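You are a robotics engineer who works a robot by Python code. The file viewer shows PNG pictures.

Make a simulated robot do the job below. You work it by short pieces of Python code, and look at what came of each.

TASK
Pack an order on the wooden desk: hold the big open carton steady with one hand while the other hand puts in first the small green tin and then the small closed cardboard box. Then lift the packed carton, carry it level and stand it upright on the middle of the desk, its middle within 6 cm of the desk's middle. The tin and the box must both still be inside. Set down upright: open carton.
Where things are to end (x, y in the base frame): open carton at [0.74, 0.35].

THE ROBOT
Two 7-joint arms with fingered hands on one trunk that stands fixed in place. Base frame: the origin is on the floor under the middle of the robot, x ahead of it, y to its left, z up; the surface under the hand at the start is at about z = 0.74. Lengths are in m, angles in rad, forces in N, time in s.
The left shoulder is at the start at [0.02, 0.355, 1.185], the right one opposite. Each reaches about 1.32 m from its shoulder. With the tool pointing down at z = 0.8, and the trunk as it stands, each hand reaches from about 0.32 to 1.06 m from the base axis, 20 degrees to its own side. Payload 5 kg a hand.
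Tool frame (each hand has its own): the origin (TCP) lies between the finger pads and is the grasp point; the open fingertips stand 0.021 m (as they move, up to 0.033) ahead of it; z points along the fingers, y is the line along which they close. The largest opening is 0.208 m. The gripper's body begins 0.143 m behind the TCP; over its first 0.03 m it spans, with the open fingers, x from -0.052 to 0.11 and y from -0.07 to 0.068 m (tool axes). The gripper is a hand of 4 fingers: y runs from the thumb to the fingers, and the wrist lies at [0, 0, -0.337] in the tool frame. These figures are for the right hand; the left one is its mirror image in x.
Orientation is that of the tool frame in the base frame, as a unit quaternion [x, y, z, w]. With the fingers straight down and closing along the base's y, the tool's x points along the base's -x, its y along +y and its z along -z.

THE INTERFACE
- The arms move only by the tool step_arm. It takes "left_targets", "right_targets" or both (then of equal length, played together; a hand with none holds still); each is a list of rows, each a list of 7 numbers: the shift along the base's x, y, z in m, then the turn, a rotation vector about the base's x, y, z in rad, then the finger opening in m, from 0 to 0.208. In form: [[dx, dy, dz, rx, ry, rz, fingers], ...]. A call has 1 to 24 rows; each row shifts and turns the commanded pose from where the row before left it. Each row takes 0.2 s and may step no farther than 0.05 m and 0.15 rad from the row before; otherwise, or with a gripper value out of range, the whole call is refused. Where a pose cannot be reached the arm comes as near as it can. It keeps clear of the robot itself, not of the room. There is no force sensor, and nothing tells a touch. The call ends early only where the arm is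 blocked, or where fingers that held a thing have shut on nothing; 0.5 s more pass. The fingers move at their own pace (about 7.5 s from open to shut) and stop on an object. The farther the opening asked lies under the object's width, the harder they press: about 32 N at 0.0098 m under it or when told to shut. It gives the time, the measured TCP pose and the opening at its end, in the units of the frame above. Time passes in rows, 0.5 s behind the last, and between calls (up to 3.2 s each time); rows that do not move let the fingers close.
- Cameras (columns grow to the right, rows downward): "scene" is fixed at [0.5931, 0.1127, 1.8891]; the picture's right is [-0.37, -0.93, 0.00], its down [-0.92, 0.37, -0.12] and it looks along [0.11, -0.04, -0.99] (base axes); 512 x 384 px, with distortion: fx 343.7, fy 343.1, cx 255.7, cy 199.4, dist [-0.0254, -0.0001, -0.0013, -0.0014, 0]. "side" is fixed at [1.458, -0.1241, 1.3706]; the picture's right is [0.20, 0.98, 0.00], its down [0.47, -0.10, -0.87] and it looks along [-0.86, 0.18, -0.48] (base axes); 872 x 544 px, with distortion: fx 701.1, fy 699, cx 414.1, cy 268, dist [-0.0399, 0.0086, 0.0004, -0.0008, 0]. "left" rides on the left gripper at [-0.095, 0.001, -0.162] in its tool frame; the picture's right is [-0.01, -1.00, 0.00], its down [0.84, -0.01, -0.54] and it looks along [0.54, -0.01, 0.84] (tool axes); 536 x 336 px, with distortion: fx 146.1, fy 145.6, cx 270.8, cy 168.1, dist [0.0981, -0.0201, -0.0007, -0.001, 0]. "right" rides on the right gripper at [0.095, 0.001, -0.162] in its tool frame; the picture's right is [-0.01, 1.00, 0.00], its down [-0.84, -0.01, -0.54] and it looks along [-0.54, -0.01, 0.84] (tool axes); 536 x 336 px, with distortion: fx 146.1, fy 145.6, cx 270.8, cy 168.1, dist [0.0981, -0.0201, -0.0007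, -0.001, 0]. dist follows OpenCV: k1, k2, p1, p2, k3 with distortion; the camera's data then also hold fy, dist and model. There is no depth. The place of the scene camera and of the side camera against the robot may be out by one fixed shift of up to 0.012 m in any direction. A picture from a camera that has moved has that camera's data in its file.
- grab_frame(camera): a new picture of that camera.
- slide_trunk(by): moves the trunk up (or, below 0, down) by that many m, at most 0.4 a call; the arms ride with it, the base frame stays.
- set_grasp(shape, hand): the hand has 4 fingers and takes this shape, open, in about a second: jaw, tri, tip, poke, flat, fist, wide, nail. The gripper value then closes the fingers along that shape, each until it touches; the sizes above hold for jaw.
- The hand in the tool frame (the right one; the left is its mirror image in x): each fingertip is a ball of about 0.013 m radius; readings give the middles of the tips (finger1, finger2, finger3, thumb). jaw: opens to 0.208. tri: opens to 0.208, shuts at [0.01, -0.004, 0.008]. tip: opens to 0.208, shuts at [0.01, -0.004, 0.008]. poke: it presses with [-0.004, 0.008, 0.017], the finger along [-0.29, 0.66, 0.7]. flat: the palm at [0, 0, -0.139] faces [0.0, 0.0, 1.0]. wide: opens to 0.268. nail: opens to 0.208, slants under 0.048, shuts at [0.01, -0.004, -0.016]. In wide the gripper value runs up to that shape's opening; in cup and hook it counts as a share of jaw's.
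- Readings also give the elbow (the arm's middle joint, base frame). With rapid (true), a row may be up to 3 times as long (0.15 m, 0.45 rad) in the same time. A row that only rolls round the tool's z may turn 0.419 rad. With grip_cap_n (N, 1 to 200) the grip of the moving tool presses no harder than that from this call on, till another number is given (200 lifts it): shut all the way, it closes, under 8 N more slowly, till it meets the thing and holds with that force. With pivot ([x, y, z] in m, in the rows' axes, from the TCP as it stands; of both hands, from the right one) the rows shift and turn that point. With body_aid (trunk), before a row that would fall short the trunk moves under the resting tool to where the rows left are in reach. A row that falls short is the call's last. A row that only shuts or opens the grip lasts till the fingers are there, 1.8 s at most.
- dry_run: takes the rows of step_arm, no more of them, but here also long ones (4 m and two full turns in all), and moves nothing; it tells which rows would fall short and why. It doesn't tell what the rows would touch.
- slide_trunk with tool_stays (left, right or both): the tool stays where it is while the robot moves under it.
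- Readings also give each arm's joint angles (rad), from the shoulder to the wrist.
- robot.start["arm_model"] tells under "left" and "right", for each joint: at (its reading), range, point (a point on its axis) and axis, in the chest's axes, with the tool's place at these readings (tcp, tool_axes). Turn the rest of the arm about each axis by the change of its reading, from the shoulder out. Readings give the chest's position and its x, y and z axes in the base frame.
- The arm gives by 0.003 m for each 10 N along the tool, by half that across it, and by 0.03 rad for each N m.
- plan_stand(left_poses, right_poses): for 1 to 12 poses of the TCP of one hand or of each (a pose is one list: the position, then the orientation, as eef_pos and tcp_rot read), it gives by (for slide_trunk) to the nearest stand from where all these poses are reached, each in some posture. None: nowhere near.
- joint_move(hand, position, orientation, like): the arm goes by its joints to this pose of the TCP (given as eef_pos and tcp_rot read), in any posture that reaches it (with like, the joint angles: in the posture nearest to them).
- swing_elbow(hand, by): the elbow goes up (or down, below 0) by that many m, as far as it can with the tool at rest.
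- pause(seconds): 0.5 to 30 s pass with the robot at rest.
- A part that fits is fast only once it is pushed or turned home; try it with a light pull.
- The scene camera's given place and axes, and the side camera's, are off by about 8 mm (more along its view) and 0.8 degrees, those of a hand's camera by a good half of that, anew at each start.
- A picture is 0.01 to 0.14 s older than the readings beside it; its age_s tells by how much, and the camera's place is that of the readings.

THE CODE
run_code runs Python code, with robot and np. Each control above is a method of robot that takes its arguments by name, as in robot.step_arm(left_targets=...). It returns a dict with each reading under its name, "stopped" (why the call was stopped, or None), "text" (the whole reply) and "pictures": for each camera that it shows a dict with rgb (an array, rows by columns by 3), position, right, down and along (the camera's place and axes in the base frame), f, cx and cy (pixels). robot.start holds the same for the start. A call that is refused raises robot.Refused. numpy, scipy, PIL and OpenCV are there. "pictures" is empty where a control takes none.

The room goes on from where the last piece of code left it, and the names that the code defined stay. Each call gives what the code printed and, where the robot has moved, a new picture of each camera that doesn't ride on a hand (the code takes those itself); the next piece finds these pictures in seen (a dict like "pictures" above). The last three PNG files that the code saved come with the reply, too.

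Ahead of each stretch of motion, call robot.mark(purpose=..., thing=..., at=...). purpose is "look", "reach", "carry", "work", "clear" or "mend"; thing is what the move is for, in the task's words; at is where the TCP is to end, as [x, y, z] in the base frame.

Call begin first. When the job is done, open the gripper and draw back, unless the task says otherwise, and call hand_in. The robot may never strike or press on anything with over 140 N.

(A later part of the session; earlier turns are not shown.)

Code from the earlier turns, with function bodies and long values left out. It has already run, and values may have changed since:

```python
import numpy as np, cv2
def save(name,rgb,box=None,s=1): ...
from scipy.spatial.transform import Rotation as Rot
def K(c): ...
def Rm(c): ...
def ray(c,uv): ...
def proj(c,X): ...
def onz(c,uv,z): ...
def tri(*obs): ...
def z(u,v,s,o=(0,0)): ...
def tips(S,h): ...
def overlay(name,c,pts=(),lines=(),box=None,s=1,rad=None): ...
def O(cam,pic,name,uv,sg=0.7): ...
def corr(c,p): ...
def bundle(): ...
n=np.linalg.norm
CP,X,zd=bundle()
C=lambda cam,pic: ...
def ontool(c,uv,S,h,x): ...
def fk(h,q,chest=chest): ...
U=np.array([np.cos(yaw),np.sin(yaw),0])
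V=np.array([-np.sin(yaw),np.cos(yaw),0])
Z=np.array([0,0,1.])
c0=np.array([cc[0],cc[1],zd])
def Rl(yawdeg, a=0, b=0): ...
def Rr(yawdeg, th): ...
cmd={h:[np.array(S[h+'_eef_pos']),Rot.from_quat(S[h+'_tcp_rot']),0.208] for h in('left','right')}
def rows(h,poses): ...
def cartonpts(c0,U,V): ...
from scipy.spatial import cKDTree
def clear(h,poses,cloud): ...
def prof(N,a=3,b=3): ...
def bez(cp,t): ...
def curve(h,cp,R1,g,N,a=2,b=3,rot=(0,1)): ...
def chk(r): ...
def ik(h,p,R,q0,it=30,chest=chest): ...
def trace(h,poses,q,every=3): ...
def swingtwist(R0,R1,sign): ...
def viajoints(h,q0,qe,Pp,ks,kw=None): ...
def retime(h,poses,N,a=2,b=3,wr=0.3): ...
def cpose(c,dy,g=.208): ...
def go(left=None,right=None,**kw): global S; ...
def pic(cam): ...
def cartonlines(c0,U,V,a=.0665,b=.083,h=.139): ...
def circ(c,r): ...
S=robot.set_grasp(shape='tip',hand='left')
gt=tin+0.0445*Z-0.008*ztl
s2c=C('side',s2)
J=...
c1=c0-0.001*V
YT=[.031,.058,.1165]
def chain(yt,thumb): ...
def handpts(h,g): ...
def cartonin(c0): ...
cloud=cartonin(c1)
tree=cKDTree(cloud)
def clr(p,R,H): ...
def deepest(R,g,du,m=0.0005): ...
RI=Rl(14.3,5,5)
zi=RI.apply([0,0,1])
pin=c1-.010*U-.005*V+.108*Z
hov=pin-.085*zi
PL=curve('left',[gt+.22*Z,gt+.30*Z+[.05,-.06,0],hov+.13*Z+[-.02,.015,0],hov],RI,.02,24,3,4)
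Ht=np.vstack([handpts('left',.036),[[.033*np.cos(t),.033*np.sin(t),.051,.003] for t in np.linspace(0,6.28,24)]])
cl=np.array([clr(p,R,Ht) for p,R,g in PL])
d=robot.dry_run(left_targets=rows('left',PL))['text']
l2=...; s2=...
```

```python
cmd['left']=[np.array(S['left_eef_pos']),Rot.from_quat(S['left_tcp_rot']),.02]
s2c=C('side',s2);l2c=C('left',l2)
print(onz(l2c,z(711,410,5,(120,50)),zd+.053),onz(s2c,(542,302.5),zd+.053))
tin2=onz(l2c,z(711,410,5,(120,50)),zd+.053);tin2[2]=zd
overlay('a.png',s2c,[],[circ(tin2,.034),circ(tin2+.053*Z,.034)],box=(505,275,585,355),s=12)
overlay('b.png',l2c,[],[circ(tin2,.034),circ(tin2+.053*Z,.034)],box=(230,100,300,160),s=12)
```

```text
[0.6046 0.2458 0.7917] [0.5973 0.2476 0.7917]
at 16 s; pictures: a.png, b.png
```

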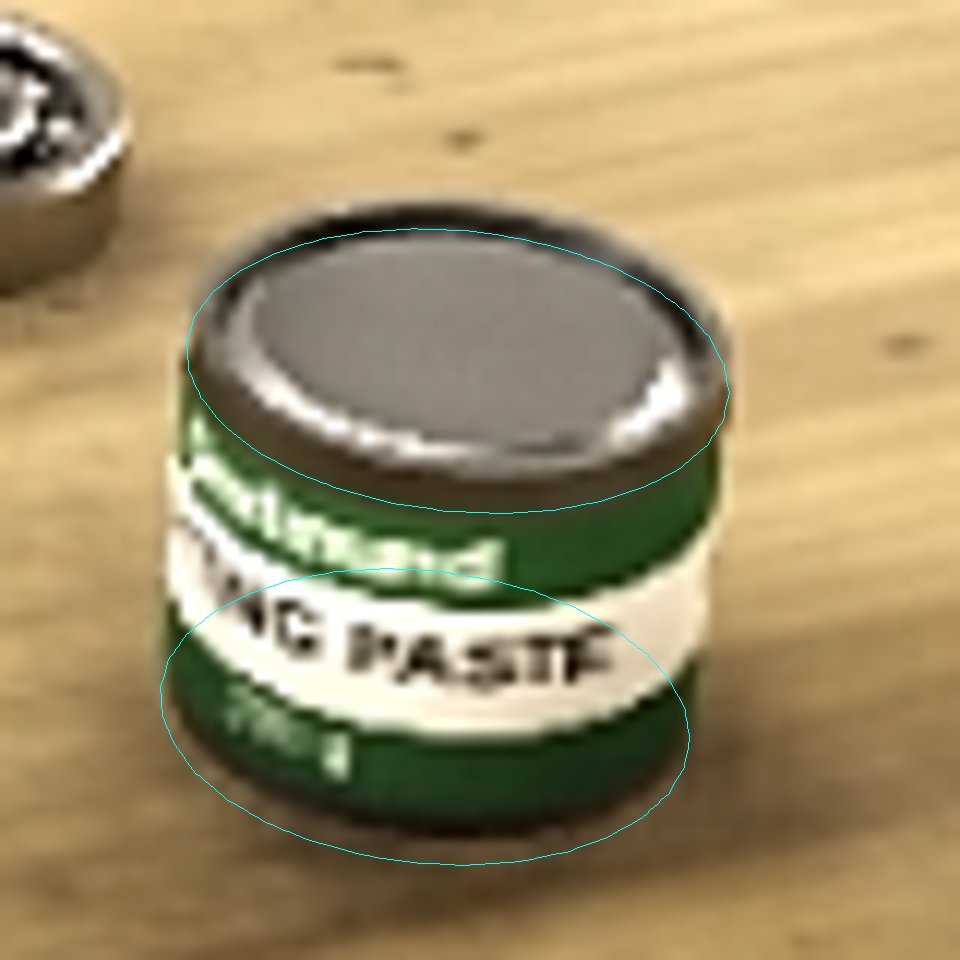

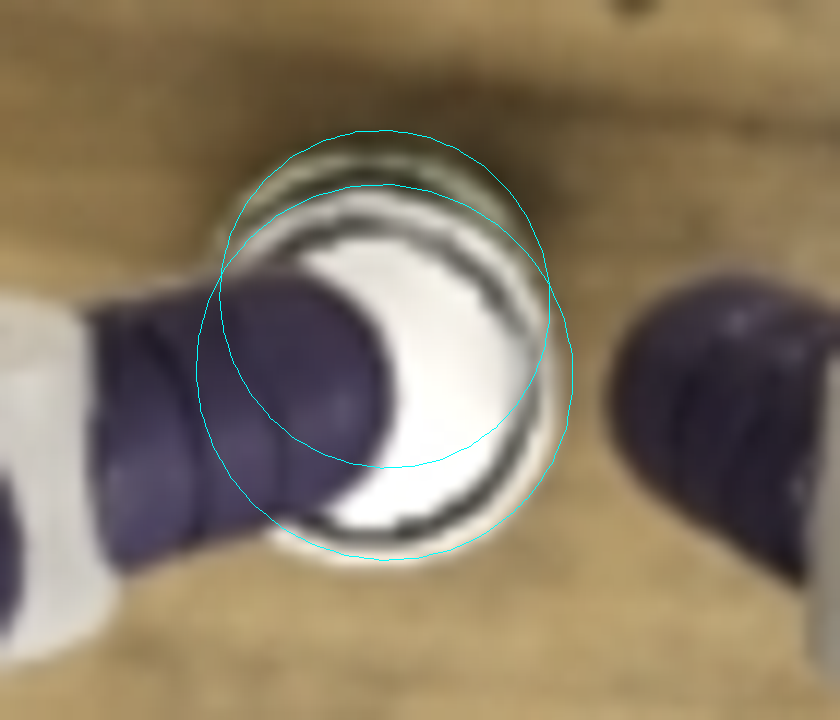

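```python
tin2=np.array([.5985,.2478,zd])
RT=Rl(14.3,3,3);ztl=RT.apply([0,0,1])
gt=tin2+0.035*Z-0.008*ztl
robot.mark(purpose='mend',thing='small green tin',at=gt.tolist())
S=robot.set_grasp(shape='jaw',hand='left');print(S['left_eef_pos'],S['left_tcp_rot'],cmd['left'][0],cmd['left'][1].as_quat())
PL=curve('left',[gt+.1*Z,gt],RT,.07,22,3,6)
go(PL)
l2=pic('left');s2=pic('side')
overlay('a.png',C('side',s2),tips(S,'left'),[circ(tin2,.034),circ(tin2+.053*Z,.034)],box=(470,220,630,360),s=7,rad=.012)
overlay('b.png',C('left',l2),tips(S,'left'),[circ(tin2,.034),circ(tin2+.053*Z,.034)],box=(170,70,370,250),s=5,rad=.012)
```

```text
[0.6129, 0.2355, 0.9422] [-0.124, 0.992, -0.023, 0.026] [0.6131 0.236  0.942 ] [-0.124   0.9917 -0.022   0.026 ]
stopped: None t 22.0 chest [0.0017, 0.0007, 1.1813]
left [0.5984, 0.2466, 0.7811] err [ 0.0004 -0.0015 -0.0006] [-0.0031  0.0041 -0.0004] w 0.0699 
 q [1.529, 0.803, -1.655, 2.061, -1.7, 1.428, -0.052] elbow [0.4018, 0.6944, 1.1612] 
 tips [[-0.0292, 0.0485, 0.0078], [0.0295, 0.0474, 0.0086], [0.029, -0.0464, 0.0086], [-0.0303, -0.0479, 0.008]]
right [0.857, -0.1496, 0.8145] err [ 0.0005  0.0013 -0.0012] [0.0023 0.0022 0.0013] w 0.1649 
 q [1.634, 0.602, -2.166, 1.981, -0.033, -1.04, 0.41] elbow [0.4581, -0.6181, 1.1885] 
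 tips [[0.0297, 0.0912, 0.0103], [-0.0287, 0.0909, 0.0102], [-0.0292, -0.0955, 0.009], [0.0291, -0.0958, 0.0109]]
at 22 s; pictures: scene, side, a.png, b.png
```

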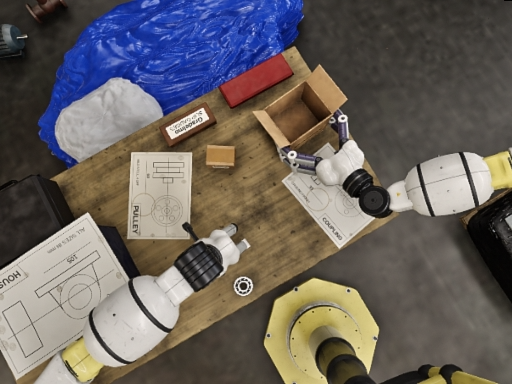

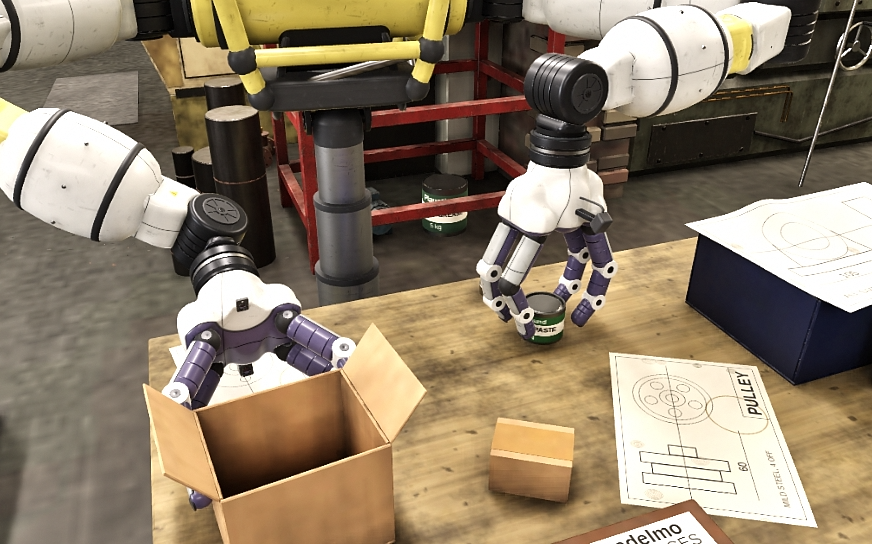

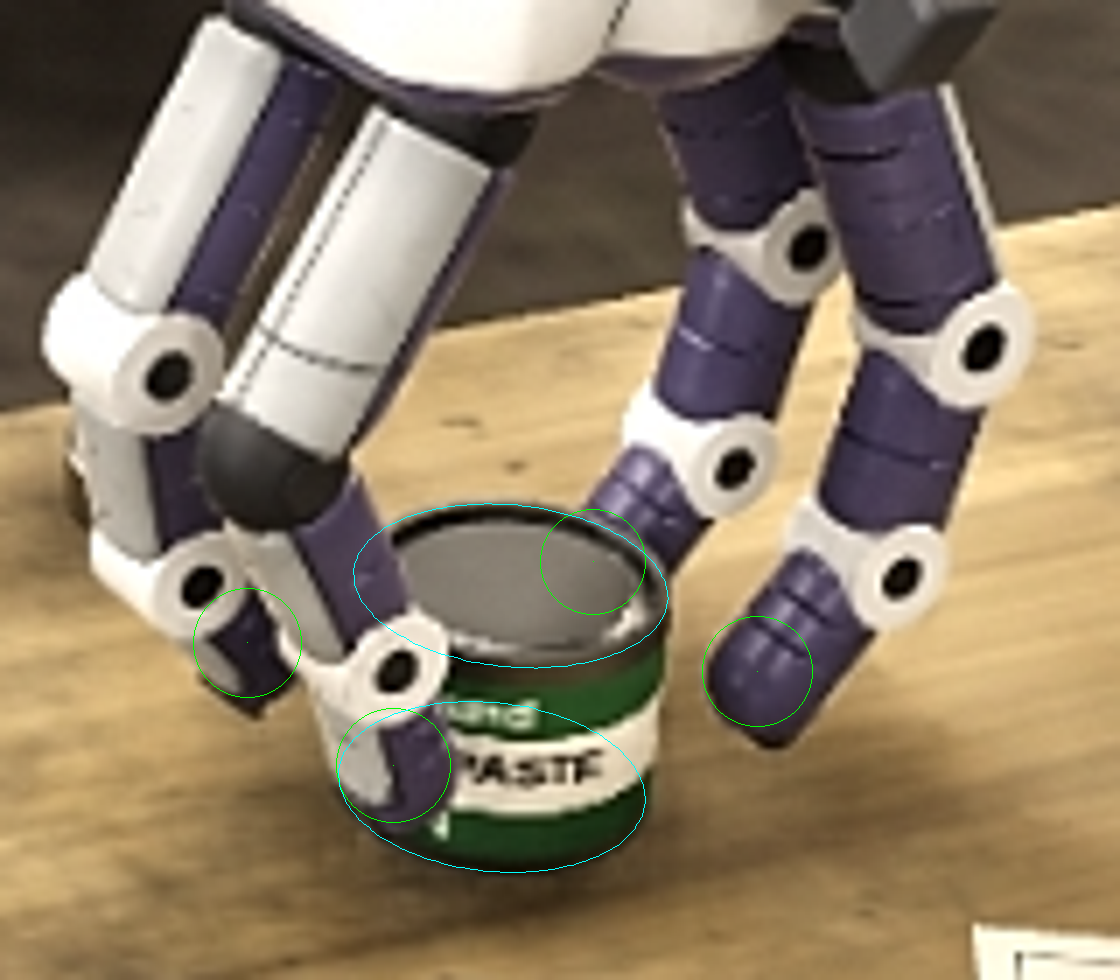

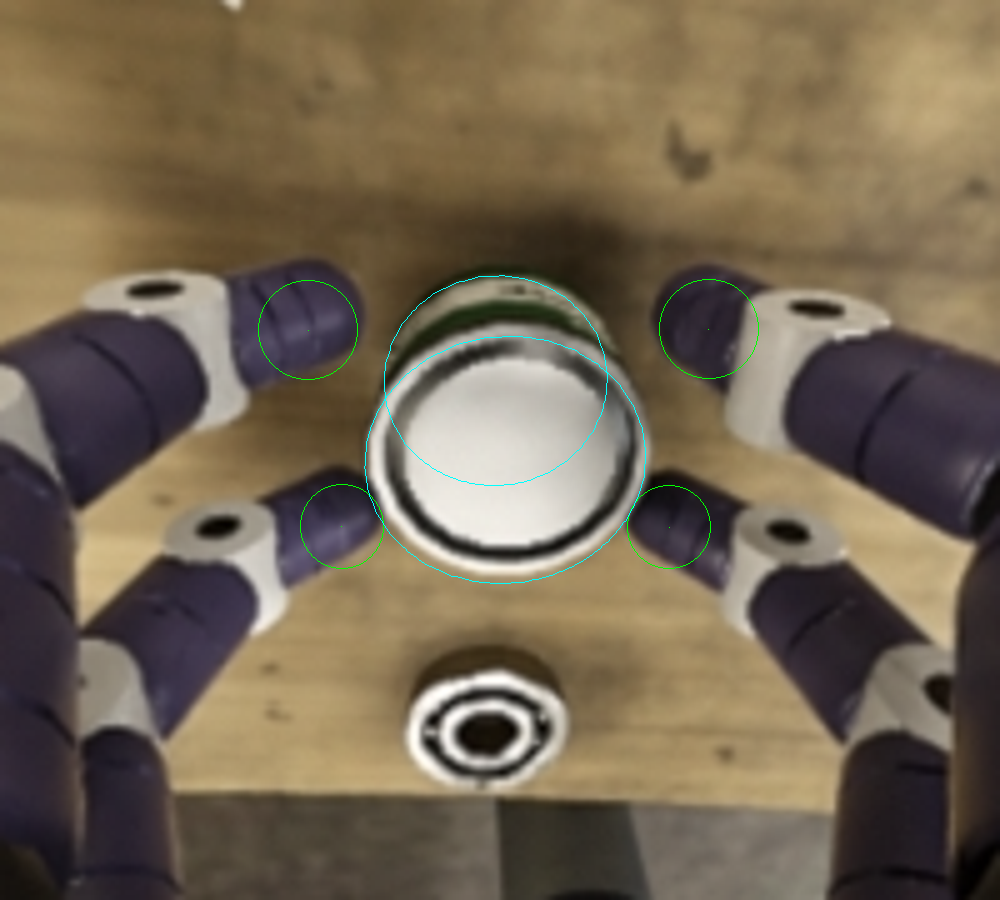

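```python
go([(gt,RT,.0)],grip_cap_n=30)
la=pic('left');sa=pic('side');Sa=S
robot.mark(purpose='carry',thing='small green tin',at=pin.tolist())
go(curve('left',[gt+.02*Z],RT,0.,4,2,1))
lb=pic('left');sb=pic('side')
def two(name,ims,box,s):
    a=np.hstack([np.asarray(i['rgb'])[box[1]:box[3],box[0]:box[2]] for i in ims]);save(name,a,None,s)
two('a.png',[sa,sb],(490,250,600,355),7)
two('b.png',[la,lb],(220,105,325,205),7)
```

```text
stopped: None t 24.1 chest [0.0018, 0.0008, 1.1813]
left [0.5982, 0.2459, 0.7797] err [ 0.0002 -0.0022 -0.002 ] [-0.0031  0.0041 -0.0004] w 0.0397 
 q [1.527, 0.801, -1.655, 2.061, -1.7, 1.428, -0.052] elbow [0.4018, 0.6944, 1.1612] 
 tips [[-0.0293, 0.0289, 0.0065], [0.0296, 0.0318, 0.0082], [0.0292, -0.0299, 0.0077], [-0.0313, -0.03, 0.0067]]
right [0.857, -0.1496, 0.8145] err [ 0.0005  0.0013 -0.0012] [0.0023 0.0022 0.0013] w 0.1649 
 q [1.634, 0.602, -2.166, 1.981, -0.033, -1.04, 0.41] elbow [0.4581, -0.6181, 1.1885] 
 tips [[0.0297, 0.0912, 0.0103], [-0.0287, 0.0909, 0.0102], [-0.0292, -0.0955, 0.009], [0.0291, -0.0958, 0.0109]]
stopped: None t 25.9 chest [-0.0001, -0.0001, 1.1837]
left [0.5984, 0.247, 0.7998] err [ 0.0004 -0.0011 -0.0019] [-0.0031  0.0041 -0.0004] w 0.0398 
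 q [1.552, 0.806, -1.646, 2.066, -1.674, 1.442, -0.054] elbow [0.3992, 0.6972, 1.1744] 
 tips [[-0.0293, 0.0289, 0.0065], [0.0296, 0.0318, 0.0082], [0.0292, -0.0299, 0.0077], [-0.0309, -0.0288, 0.0069]]
right [0.857, -0.1496, 0.8145] err [ 0.0005  0.0013 -0.0012] [0.0023 0.0022 0.0013] w 0.1649 
 q [1.628, 0.602, -2.166, 1.979, -0.038, -1.04, 0.412] elbow [0.4585, -0.6179, 1.1905] 
 tips [[0.0297, 0.0912, 0.0103], [-0.0287, 0.0909, 0.0102], [-0.0292, -0.0955, 0.009], [0.0291, -0.0958, 0.0109]]
at 26 s; pictures: scene, side, a.png, b.png
```

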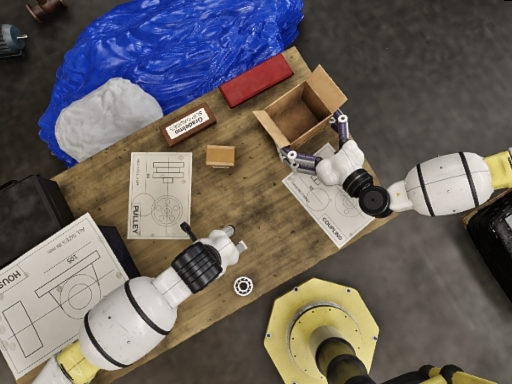

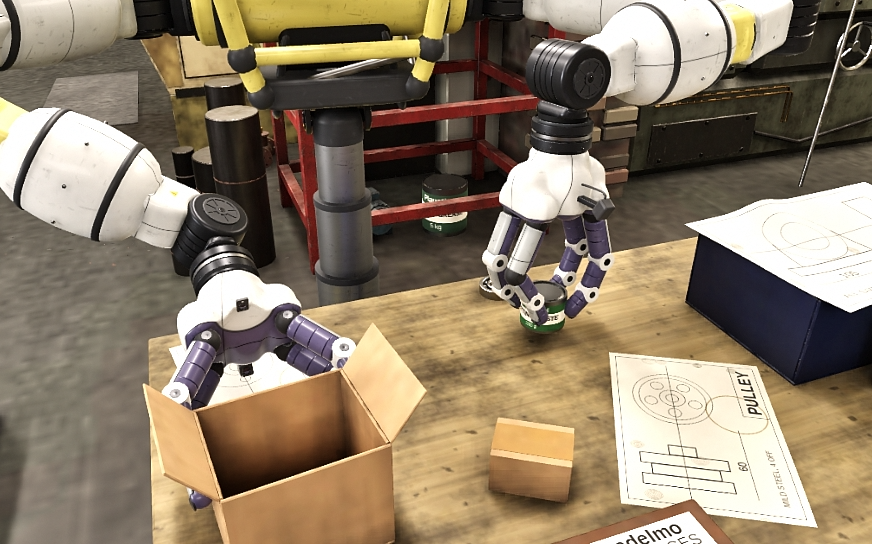

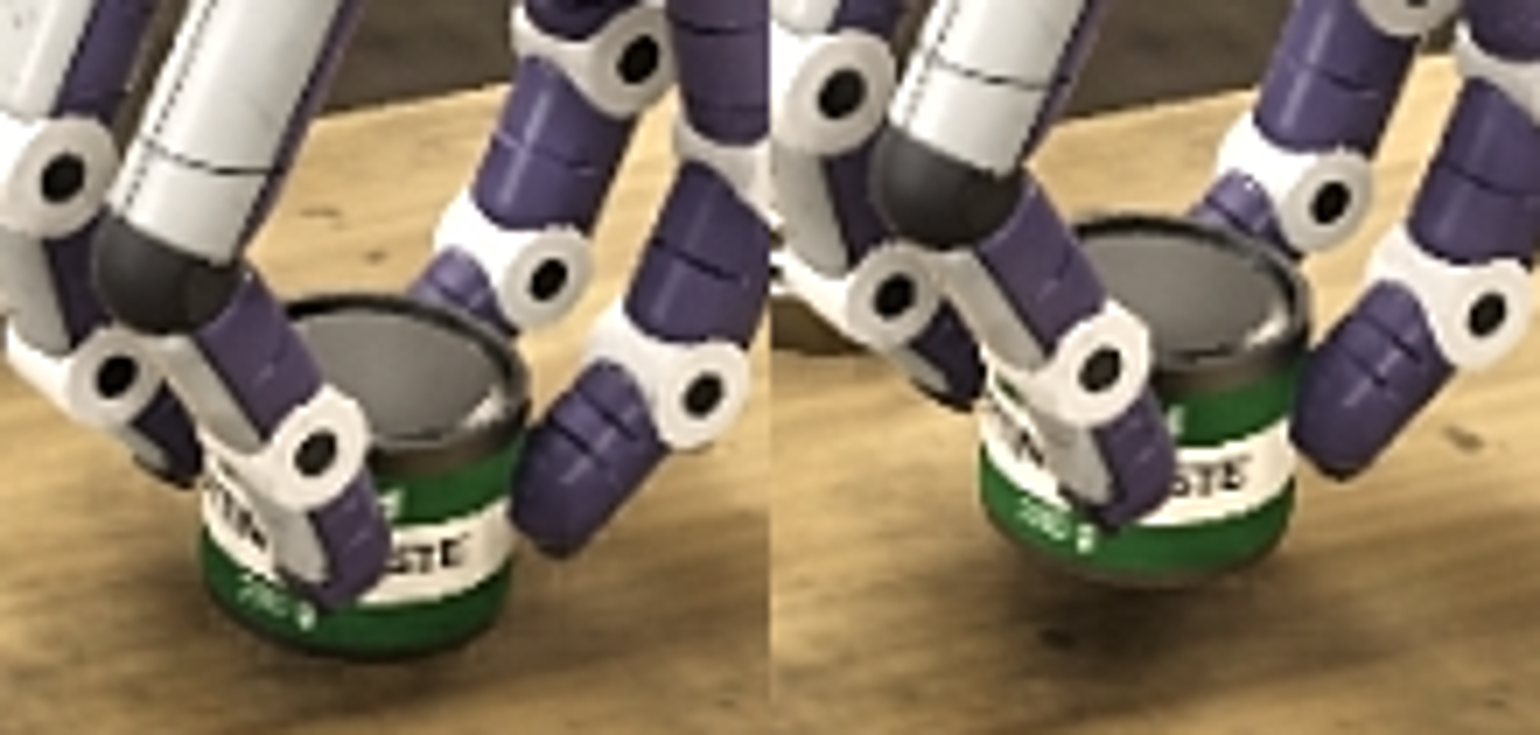

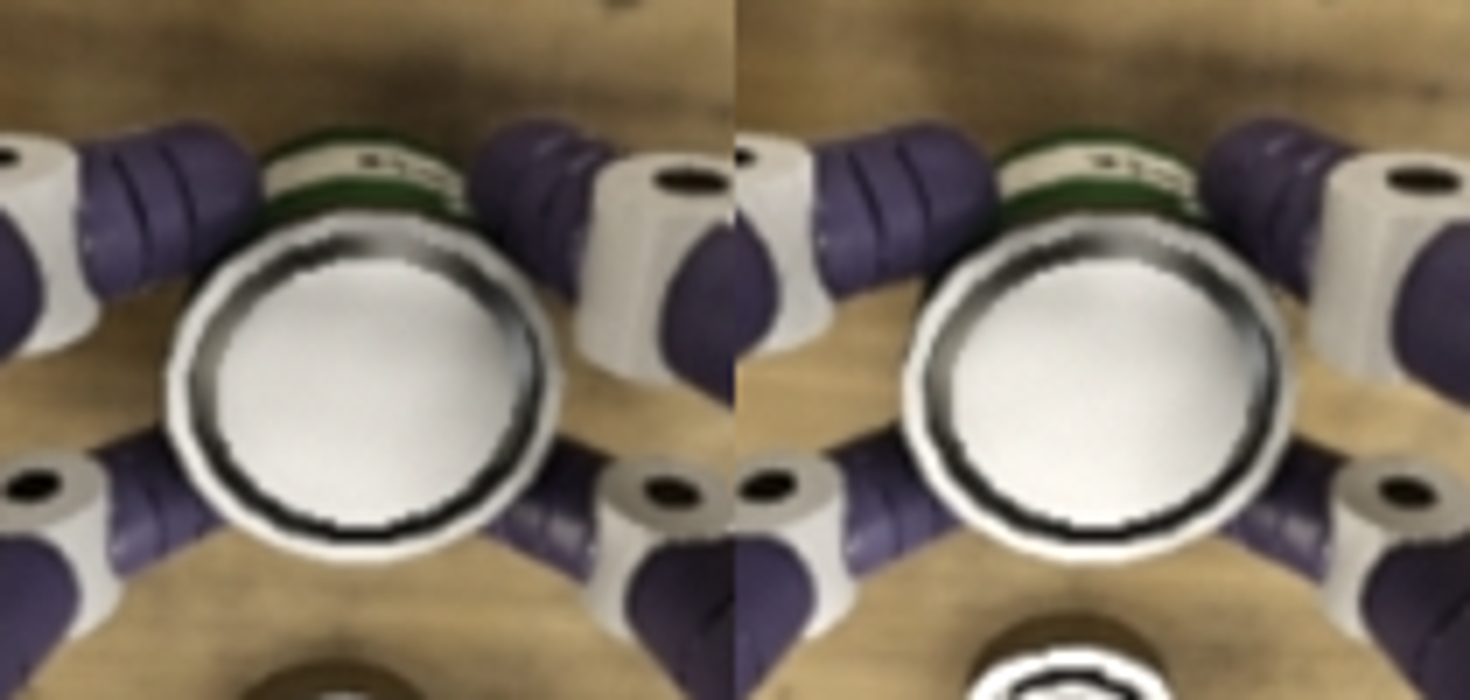

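```python
hov=pin-.075*zi
PL=curve('left',[gt+.2*Z+[.02,-.03,0],gt+.28*Z+[.1,-.13,0],hov+.13*Z+[-.02,.015,0],hov],RI,0.,24,4,4)
Ht=np.vstack([handpts('left',.036),[[.033*np.cos(t),.033*np.sin(t),.041,.003] for t in np.linspace(0,6.28,24)]])
cl=np.array([clr(p,R,Ht) for p,R,g in PL]);print(chk(rows('left',PL)),cl)
d=robot.dry_run(left_targets=rows('left',PL))['text'];print(d)
if d.startswith('every') and cl.min()>.012:
    robot.mark(purpose='carry',thing='small green tin',at=pin.tolist())
    go(PL)
    l2=pic('left');s2=pic('side')
    overlay('a.png',C('side',s2),tips(S,'left'),cartonlines(c1,U,V,.064,.08),box=(130,200,440,544),s=3.5,rad=.012)
    overlay('b.png',C('left',l2),tips(S,'left'),cartonlines(c1,U,V,.064,.08),box=(120,50,420,270),s=5,rad=.012)
    two('c.png',[lb,l2],(220,105,325,205),7)
```

```text
(np.float64(0.03164536953667282), np.float64(0.0024682056391766662)) [0.2647 0.2601 0.2532 0.2443 0.2331 0.2217 0.2099 0.1978 0.1835 0.1635 0.1403 0.1139 0.0889 0.0672 0.0528 0.0489 0.0396 0.0305 0.0388 0.0466 0.0324 0.0202
 0.0152 0.0152]
every row is in reach
left fingertips at the last pose, as now bent (base frame): [[0.903, -0.11, 0.913], [0.847, -0.122, 0.907], [0.862, -0.182, 0.913], [0.919, -0.165, 0.918]]
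stopped: None t 31.2 chest [-0.0006, 0.0009, 1.1844]
left [0.8803, -0.1446, 0.9199] err [-0.0013 -0.0006 -0.0012] [-0.0002 -0.0008 -0.0022] w 0.0396 
 q [1.66, -0.227, -1.571, 0.62, -1.543, 1.511, -0.469] elbow [0.5051, 0.2047, 1.2243] 
 tips [[-0.0293, 0.0289, 0.0065], [0.0296, 0.0318, 0.0082], [0.0292, -0.0299, 0.0077], [-0.0309, -0.0288, 0.0069]]
right [0.8571, -0.1496, 0.8144] err [ 0.0006  0.0013 -0.0013] [0.0023 0.0022 0.0013] w 0.1636 
 q [1.628, 0.602, -2.166, 1.979, -0.038, -1.042, 0.412] elbow [0.4578, -0.6207, 1.1889] 
 tips [[0.029, 0.0913, 0.0096], [-0.0297, 0.0909, 0.0093], [-0.0292, -0.0955, 0.009], [0.0287, -0.0954, 0.0105]]
at 31 s; pictures: scene, side, a.png, b.png, c.png
```

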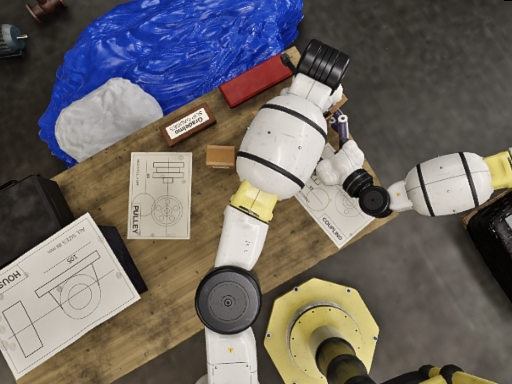

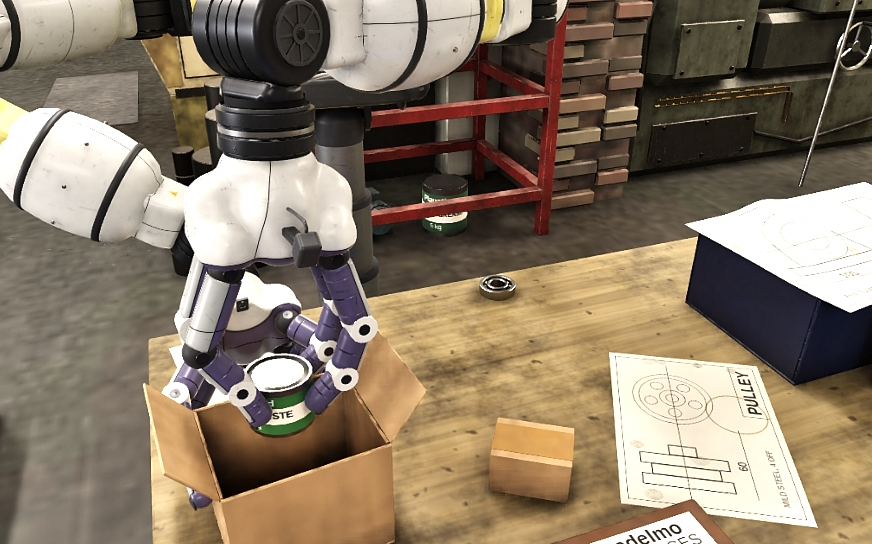

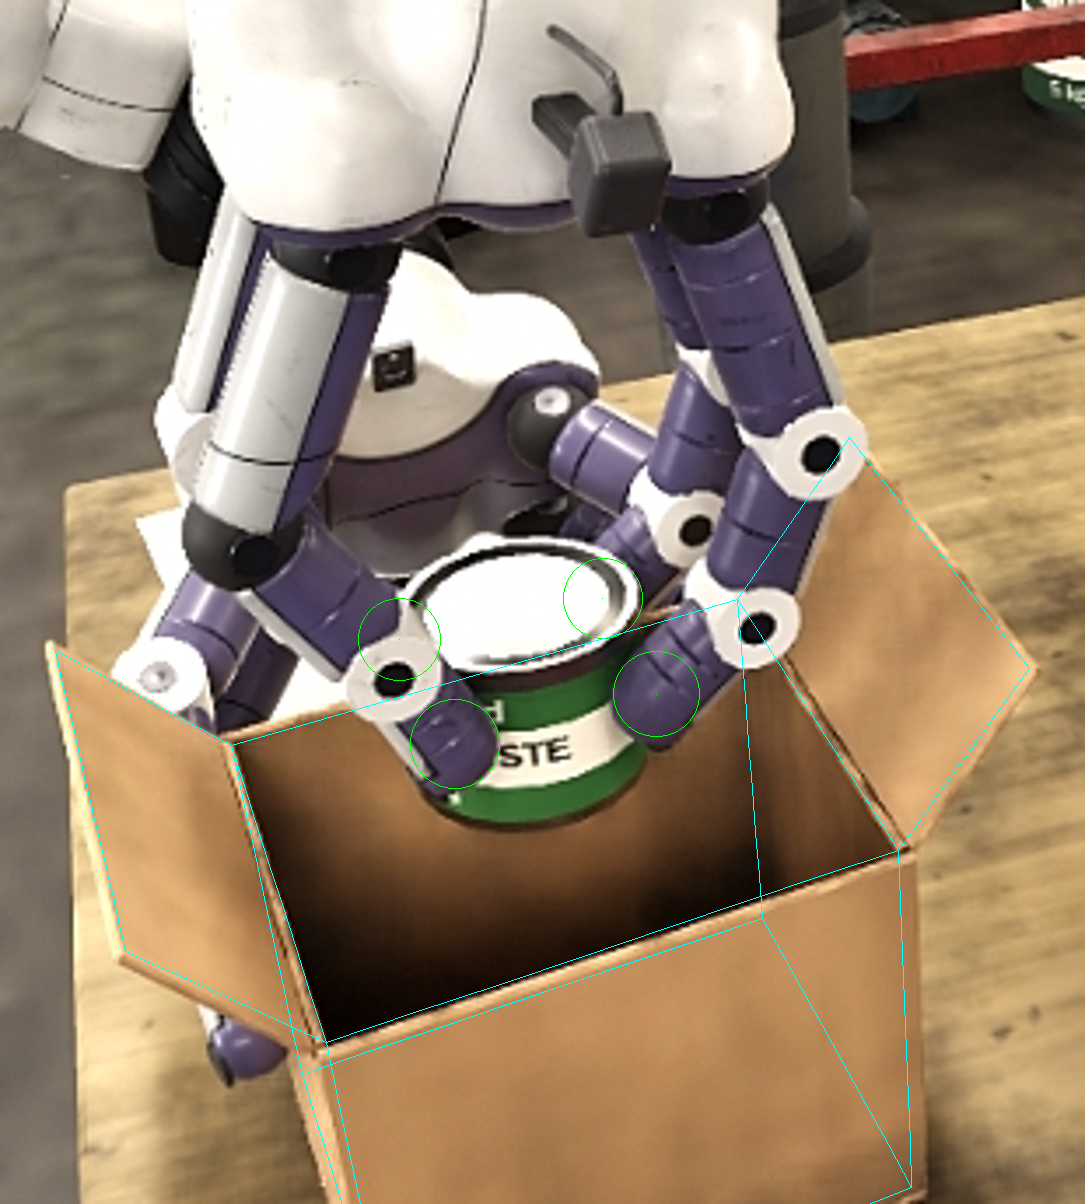

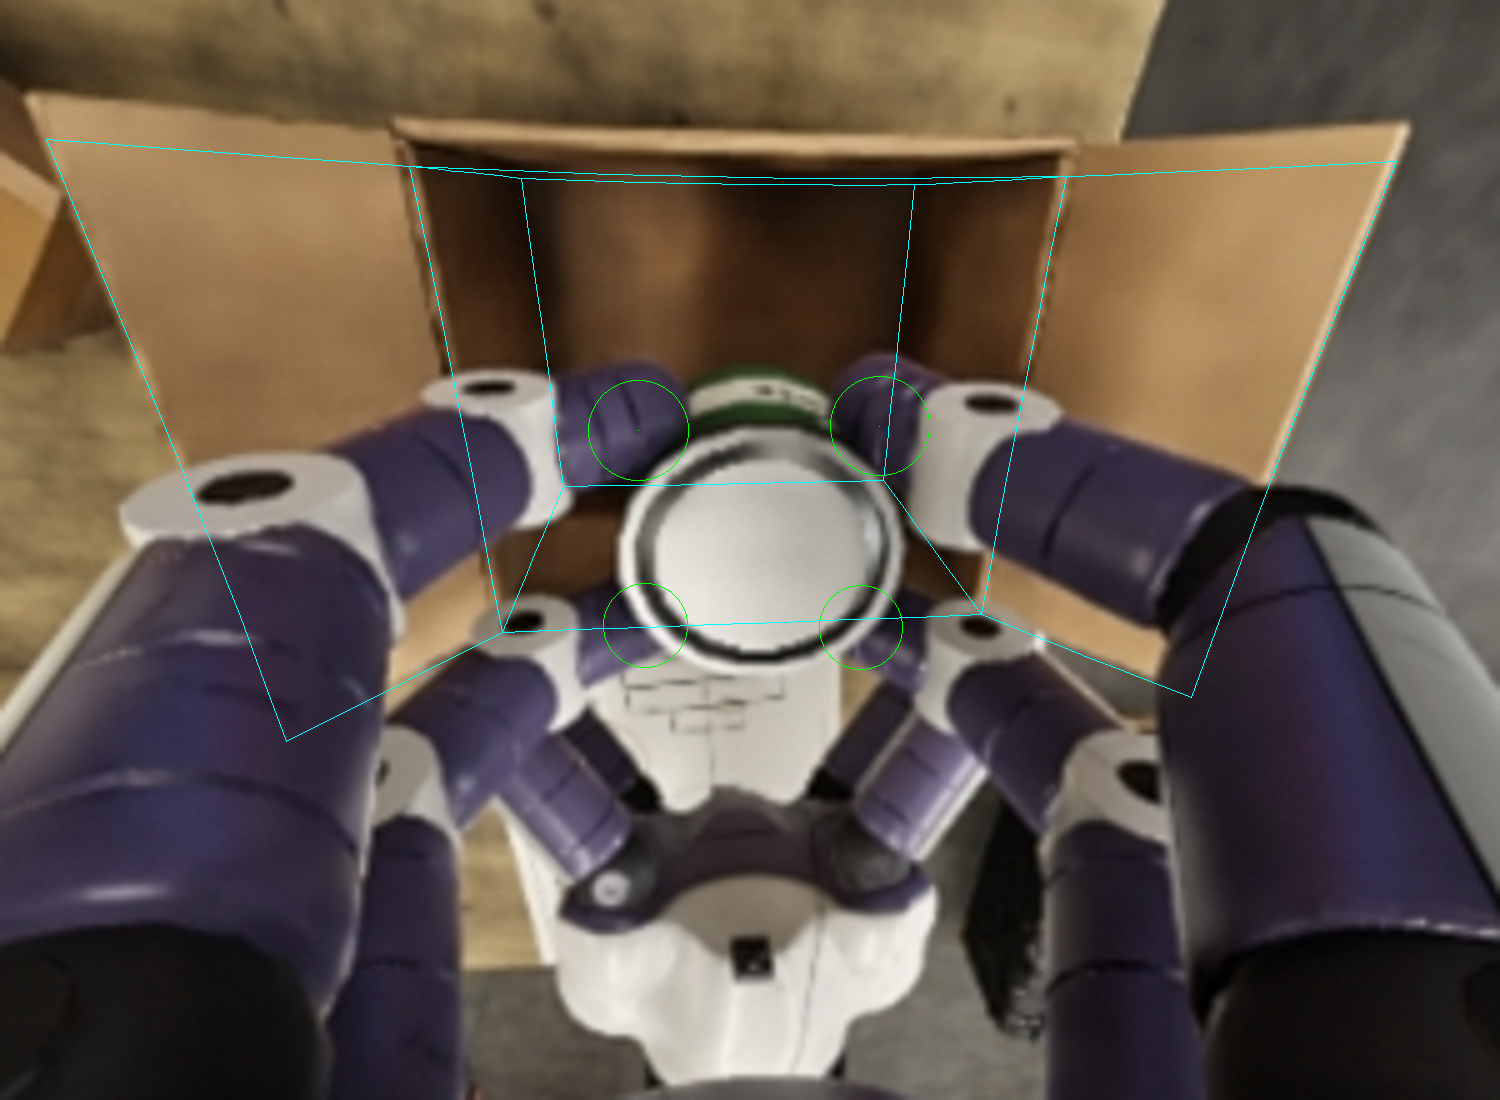

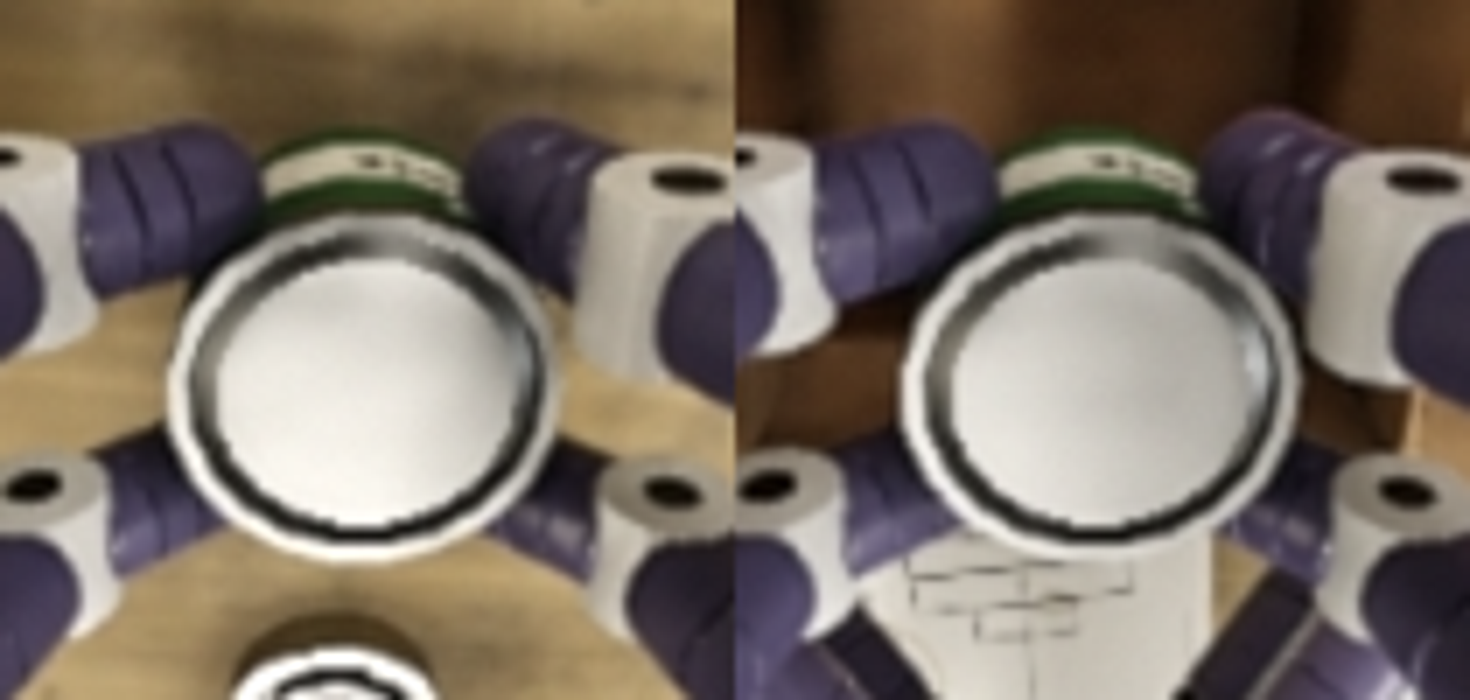

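```python
pin=c1-.008*U-.0042*V+.108*Z
PL=curve('left',[pin],RI,0.,8,1,4)
d=robot.dry_run(left_targets=rows('left',PL))['text'];print(d)
if d.startswith('every'):
    go(PL)
    l2=pic('left');s2=pic('side')
    save('a.png',s2['rgb'],(130,310,440,544),5)
    save('b.png',l2['rgb'],(120,50,420,270),5)
```

```text
every row is in reach
left fingertips at the last pose, as now bent (base frame): [[0.913, -0.113, 0.839], [0.856, -0.125, 0.832], [0.872, -0.185, 0.839], [0.929, -0.169, 0.844]]
stopped: None t 33.2 chest [-0.0006, 0.0009, 1.1844]
left [0.8917, -0.1486, 0.8459] err [ 0.0005 -0.0011 -0.0008] [ 0.0032  0.0037 -0.0002] w 0.0396 
 q [1.578, -0.278, -1.602, 0.513, -1.569, 1.445, -0.525] elbow [0.5018, 0.1804, 1.1866] 
 tips [[-0.0293, 0.0289, 0.0065], [0.0296, 0.0318, 0.0082], [0.0292, -0.0299, 0.0077], [-0.0309, -0.0288, 0.0069]]
right [0.8572, -0.1494, 0.8144] err [ 0.0007  0.0015 -0.0013] [0.0008 0.0003 0.    ] w 0.1633 
 q [1.627, 0.602, -2.166, 1.979, -0.04, -1.044, 0.412] elbow [0.4571, -0.6191, 1.184] 
 tips [[0.029, 0.0913, 0.0096], [-0.0289, 0.0921, 0.0095], [-0.0292, -0.0955, 0.009], [0.0287, -0.0954, 0.0105]]
at 33 s; pictures: scene, side, a.png, b.png
```

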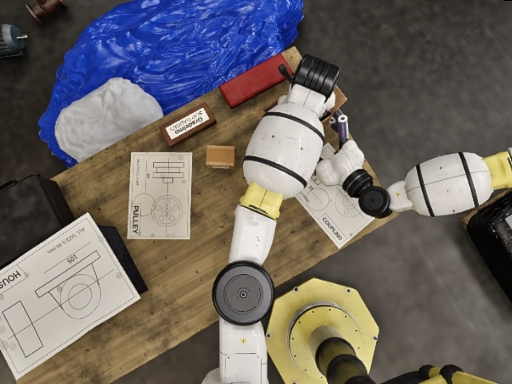

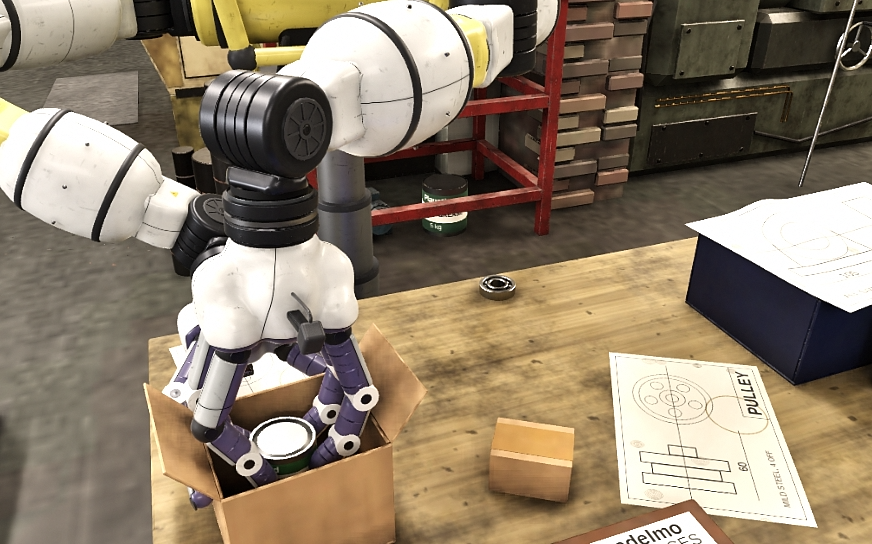

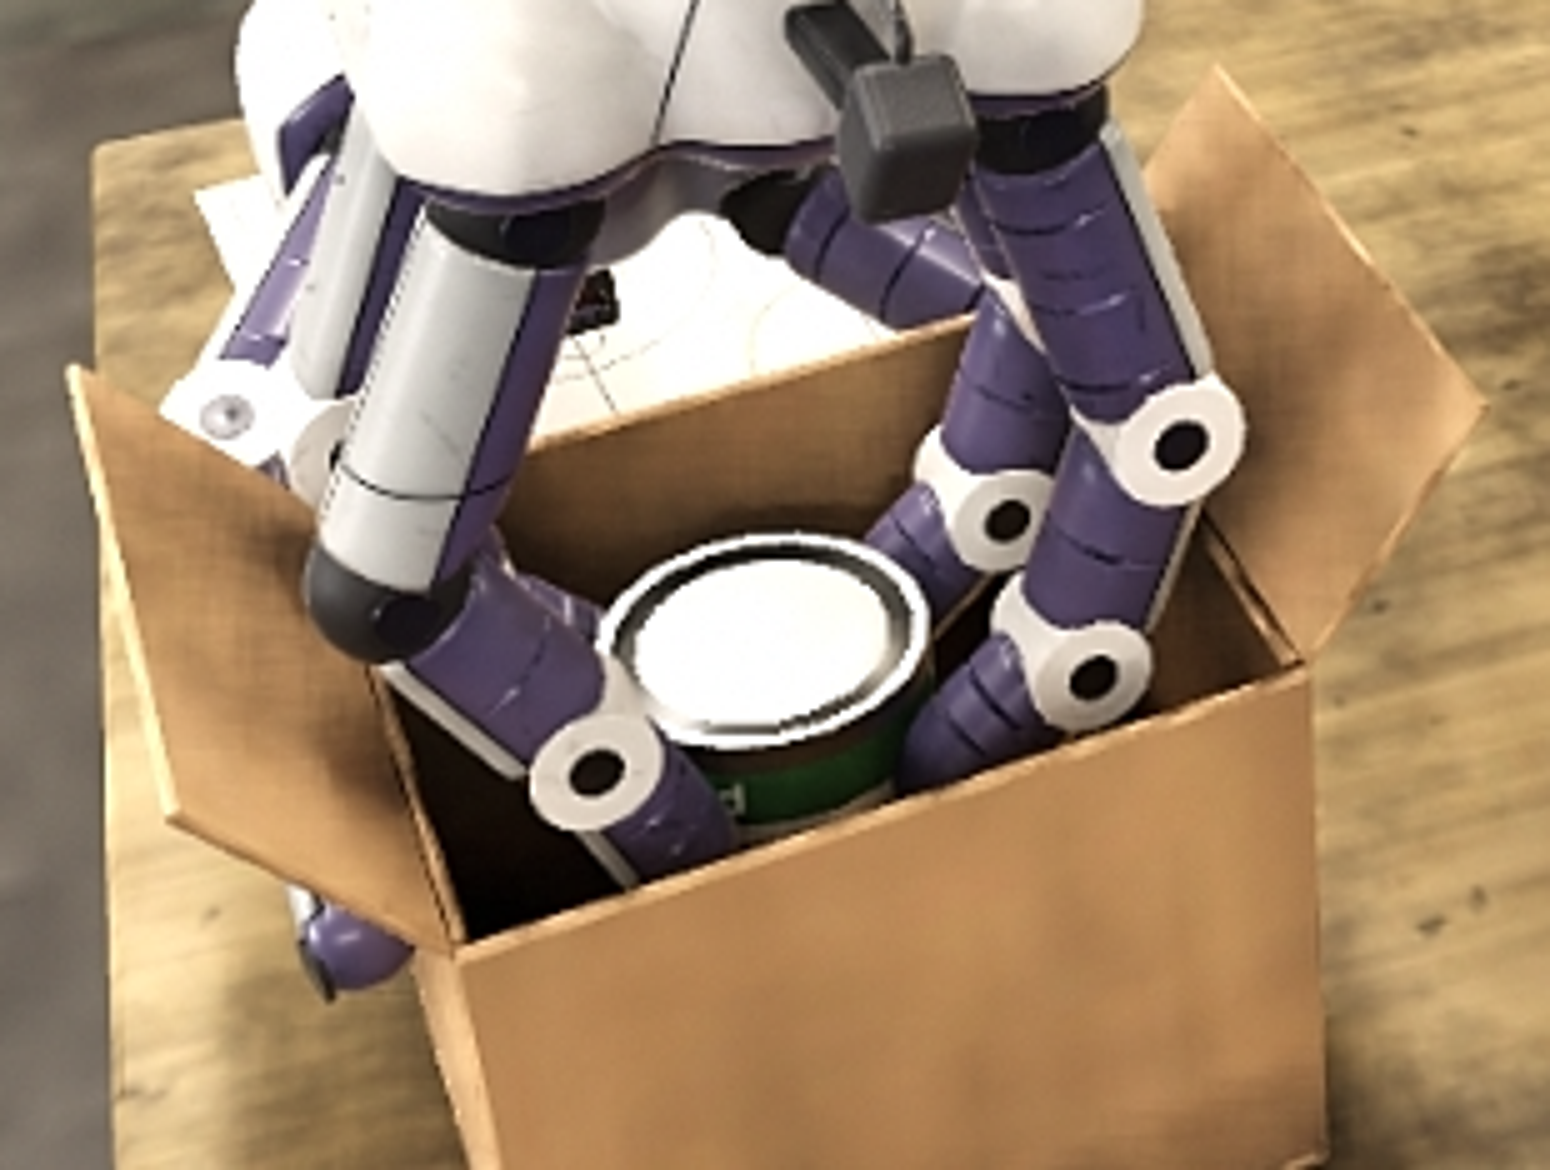

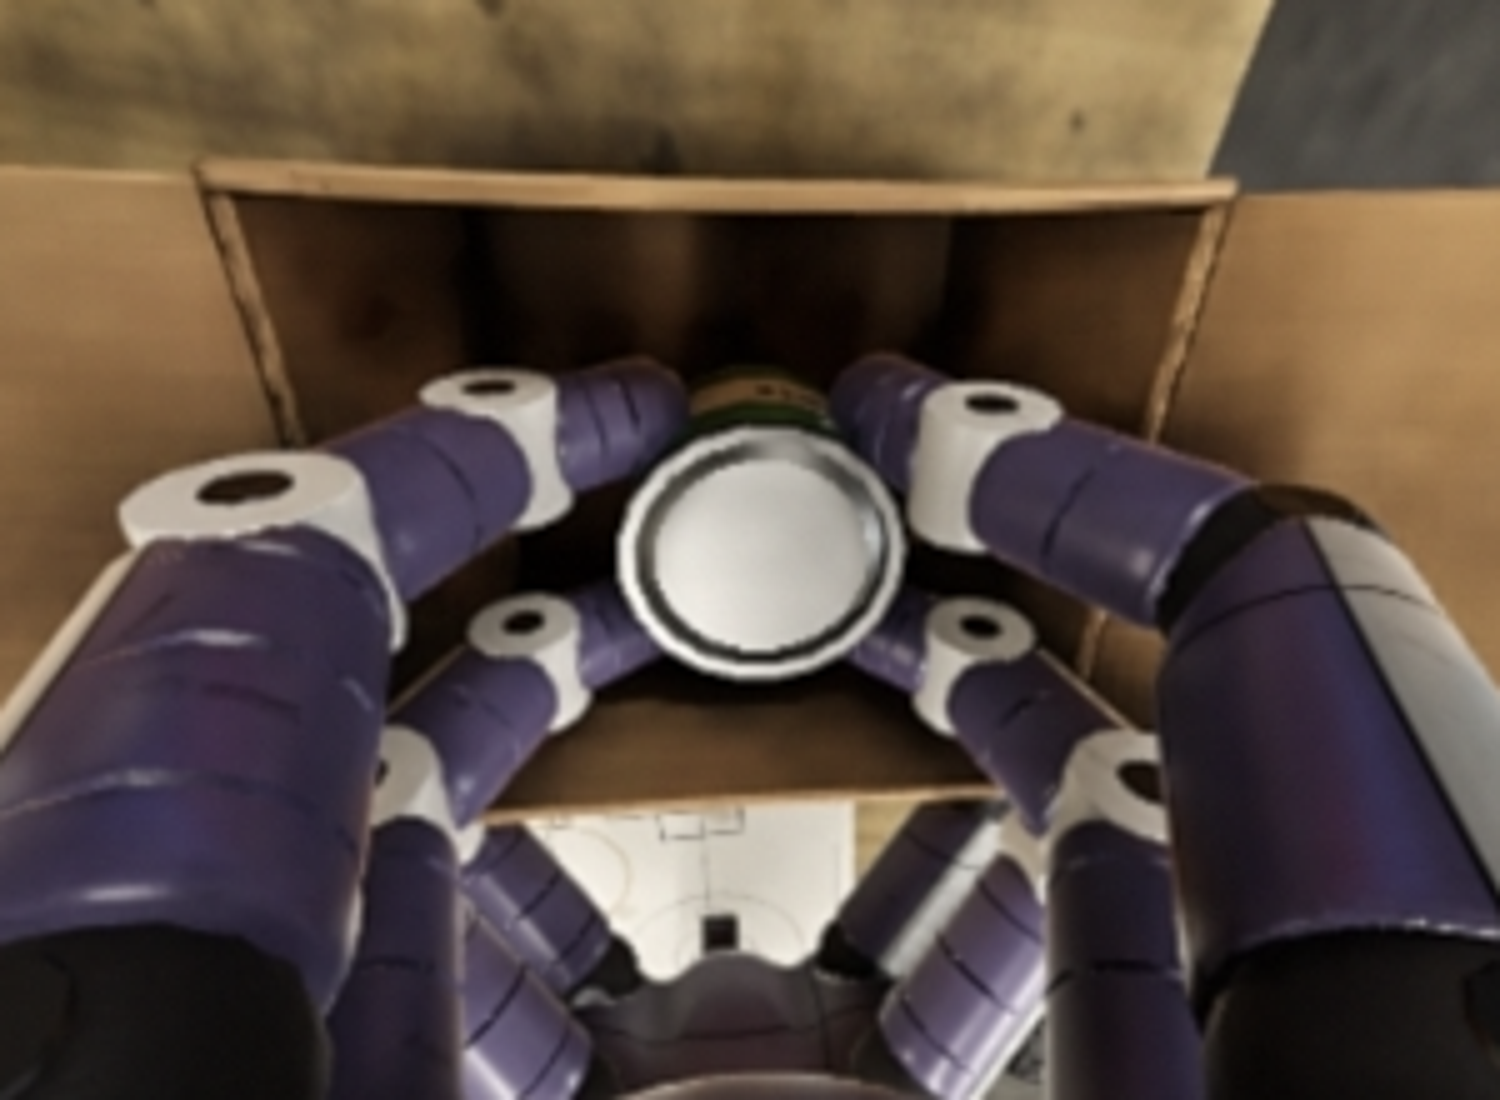

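```python
robot.mark(purpose='clear',thing='small green tin',at=hov.tolist())
go([(pin,RI,.045)])
l2=pic('left');s2=pic('side')
save('a.png',s2['rgb'],(130,310,440,544),4)
save('b.png',255*(l2['rgb']/255.)**.6,(120,50,420,270),5)
```

```text
stopped: None t 34.3 chest [-0.0007, 0.0008, 1.1844]
left [0.8913, -0.1486, 0.8458] err [ 0.0001 -0.0011 -0.0009] [ 0.0032  0.0037 -0.0002] w 0.0444 
 q [1.578, -0.278, -1.602, 0.515, -1.569, 1.445, -0.524] elbow [0.5018, 0.1804, 1.1866] 
 tips [[-0.0293, 0.0359, 0.0082], [0.0296, 0.0318, 0.0082], [0.0296, -0.0312, 0.0083], [-0.0289, -0.0355, 0.0082]]
right [0.8569, -0.1494, 0.8143] err [ 0.0004  0.0015 -0.0014] [0.0025 0.0005 0.0011] w 0.1629 
 q [1.627, 0.602, -2.166, 1.979, -0.04, -1.044, 0.412] elbow [0.4571, -0.6191, 1.184] 
 tips [[0.029, 0.0913, 0.0096], [-0.0291, 0.0912, 0.0091], [-0.029, -0.0933, 0.0094], [0.0287, -0.0954, 0.0105]]
at 34 s; pictures: scene, side, a.png, b.png
```

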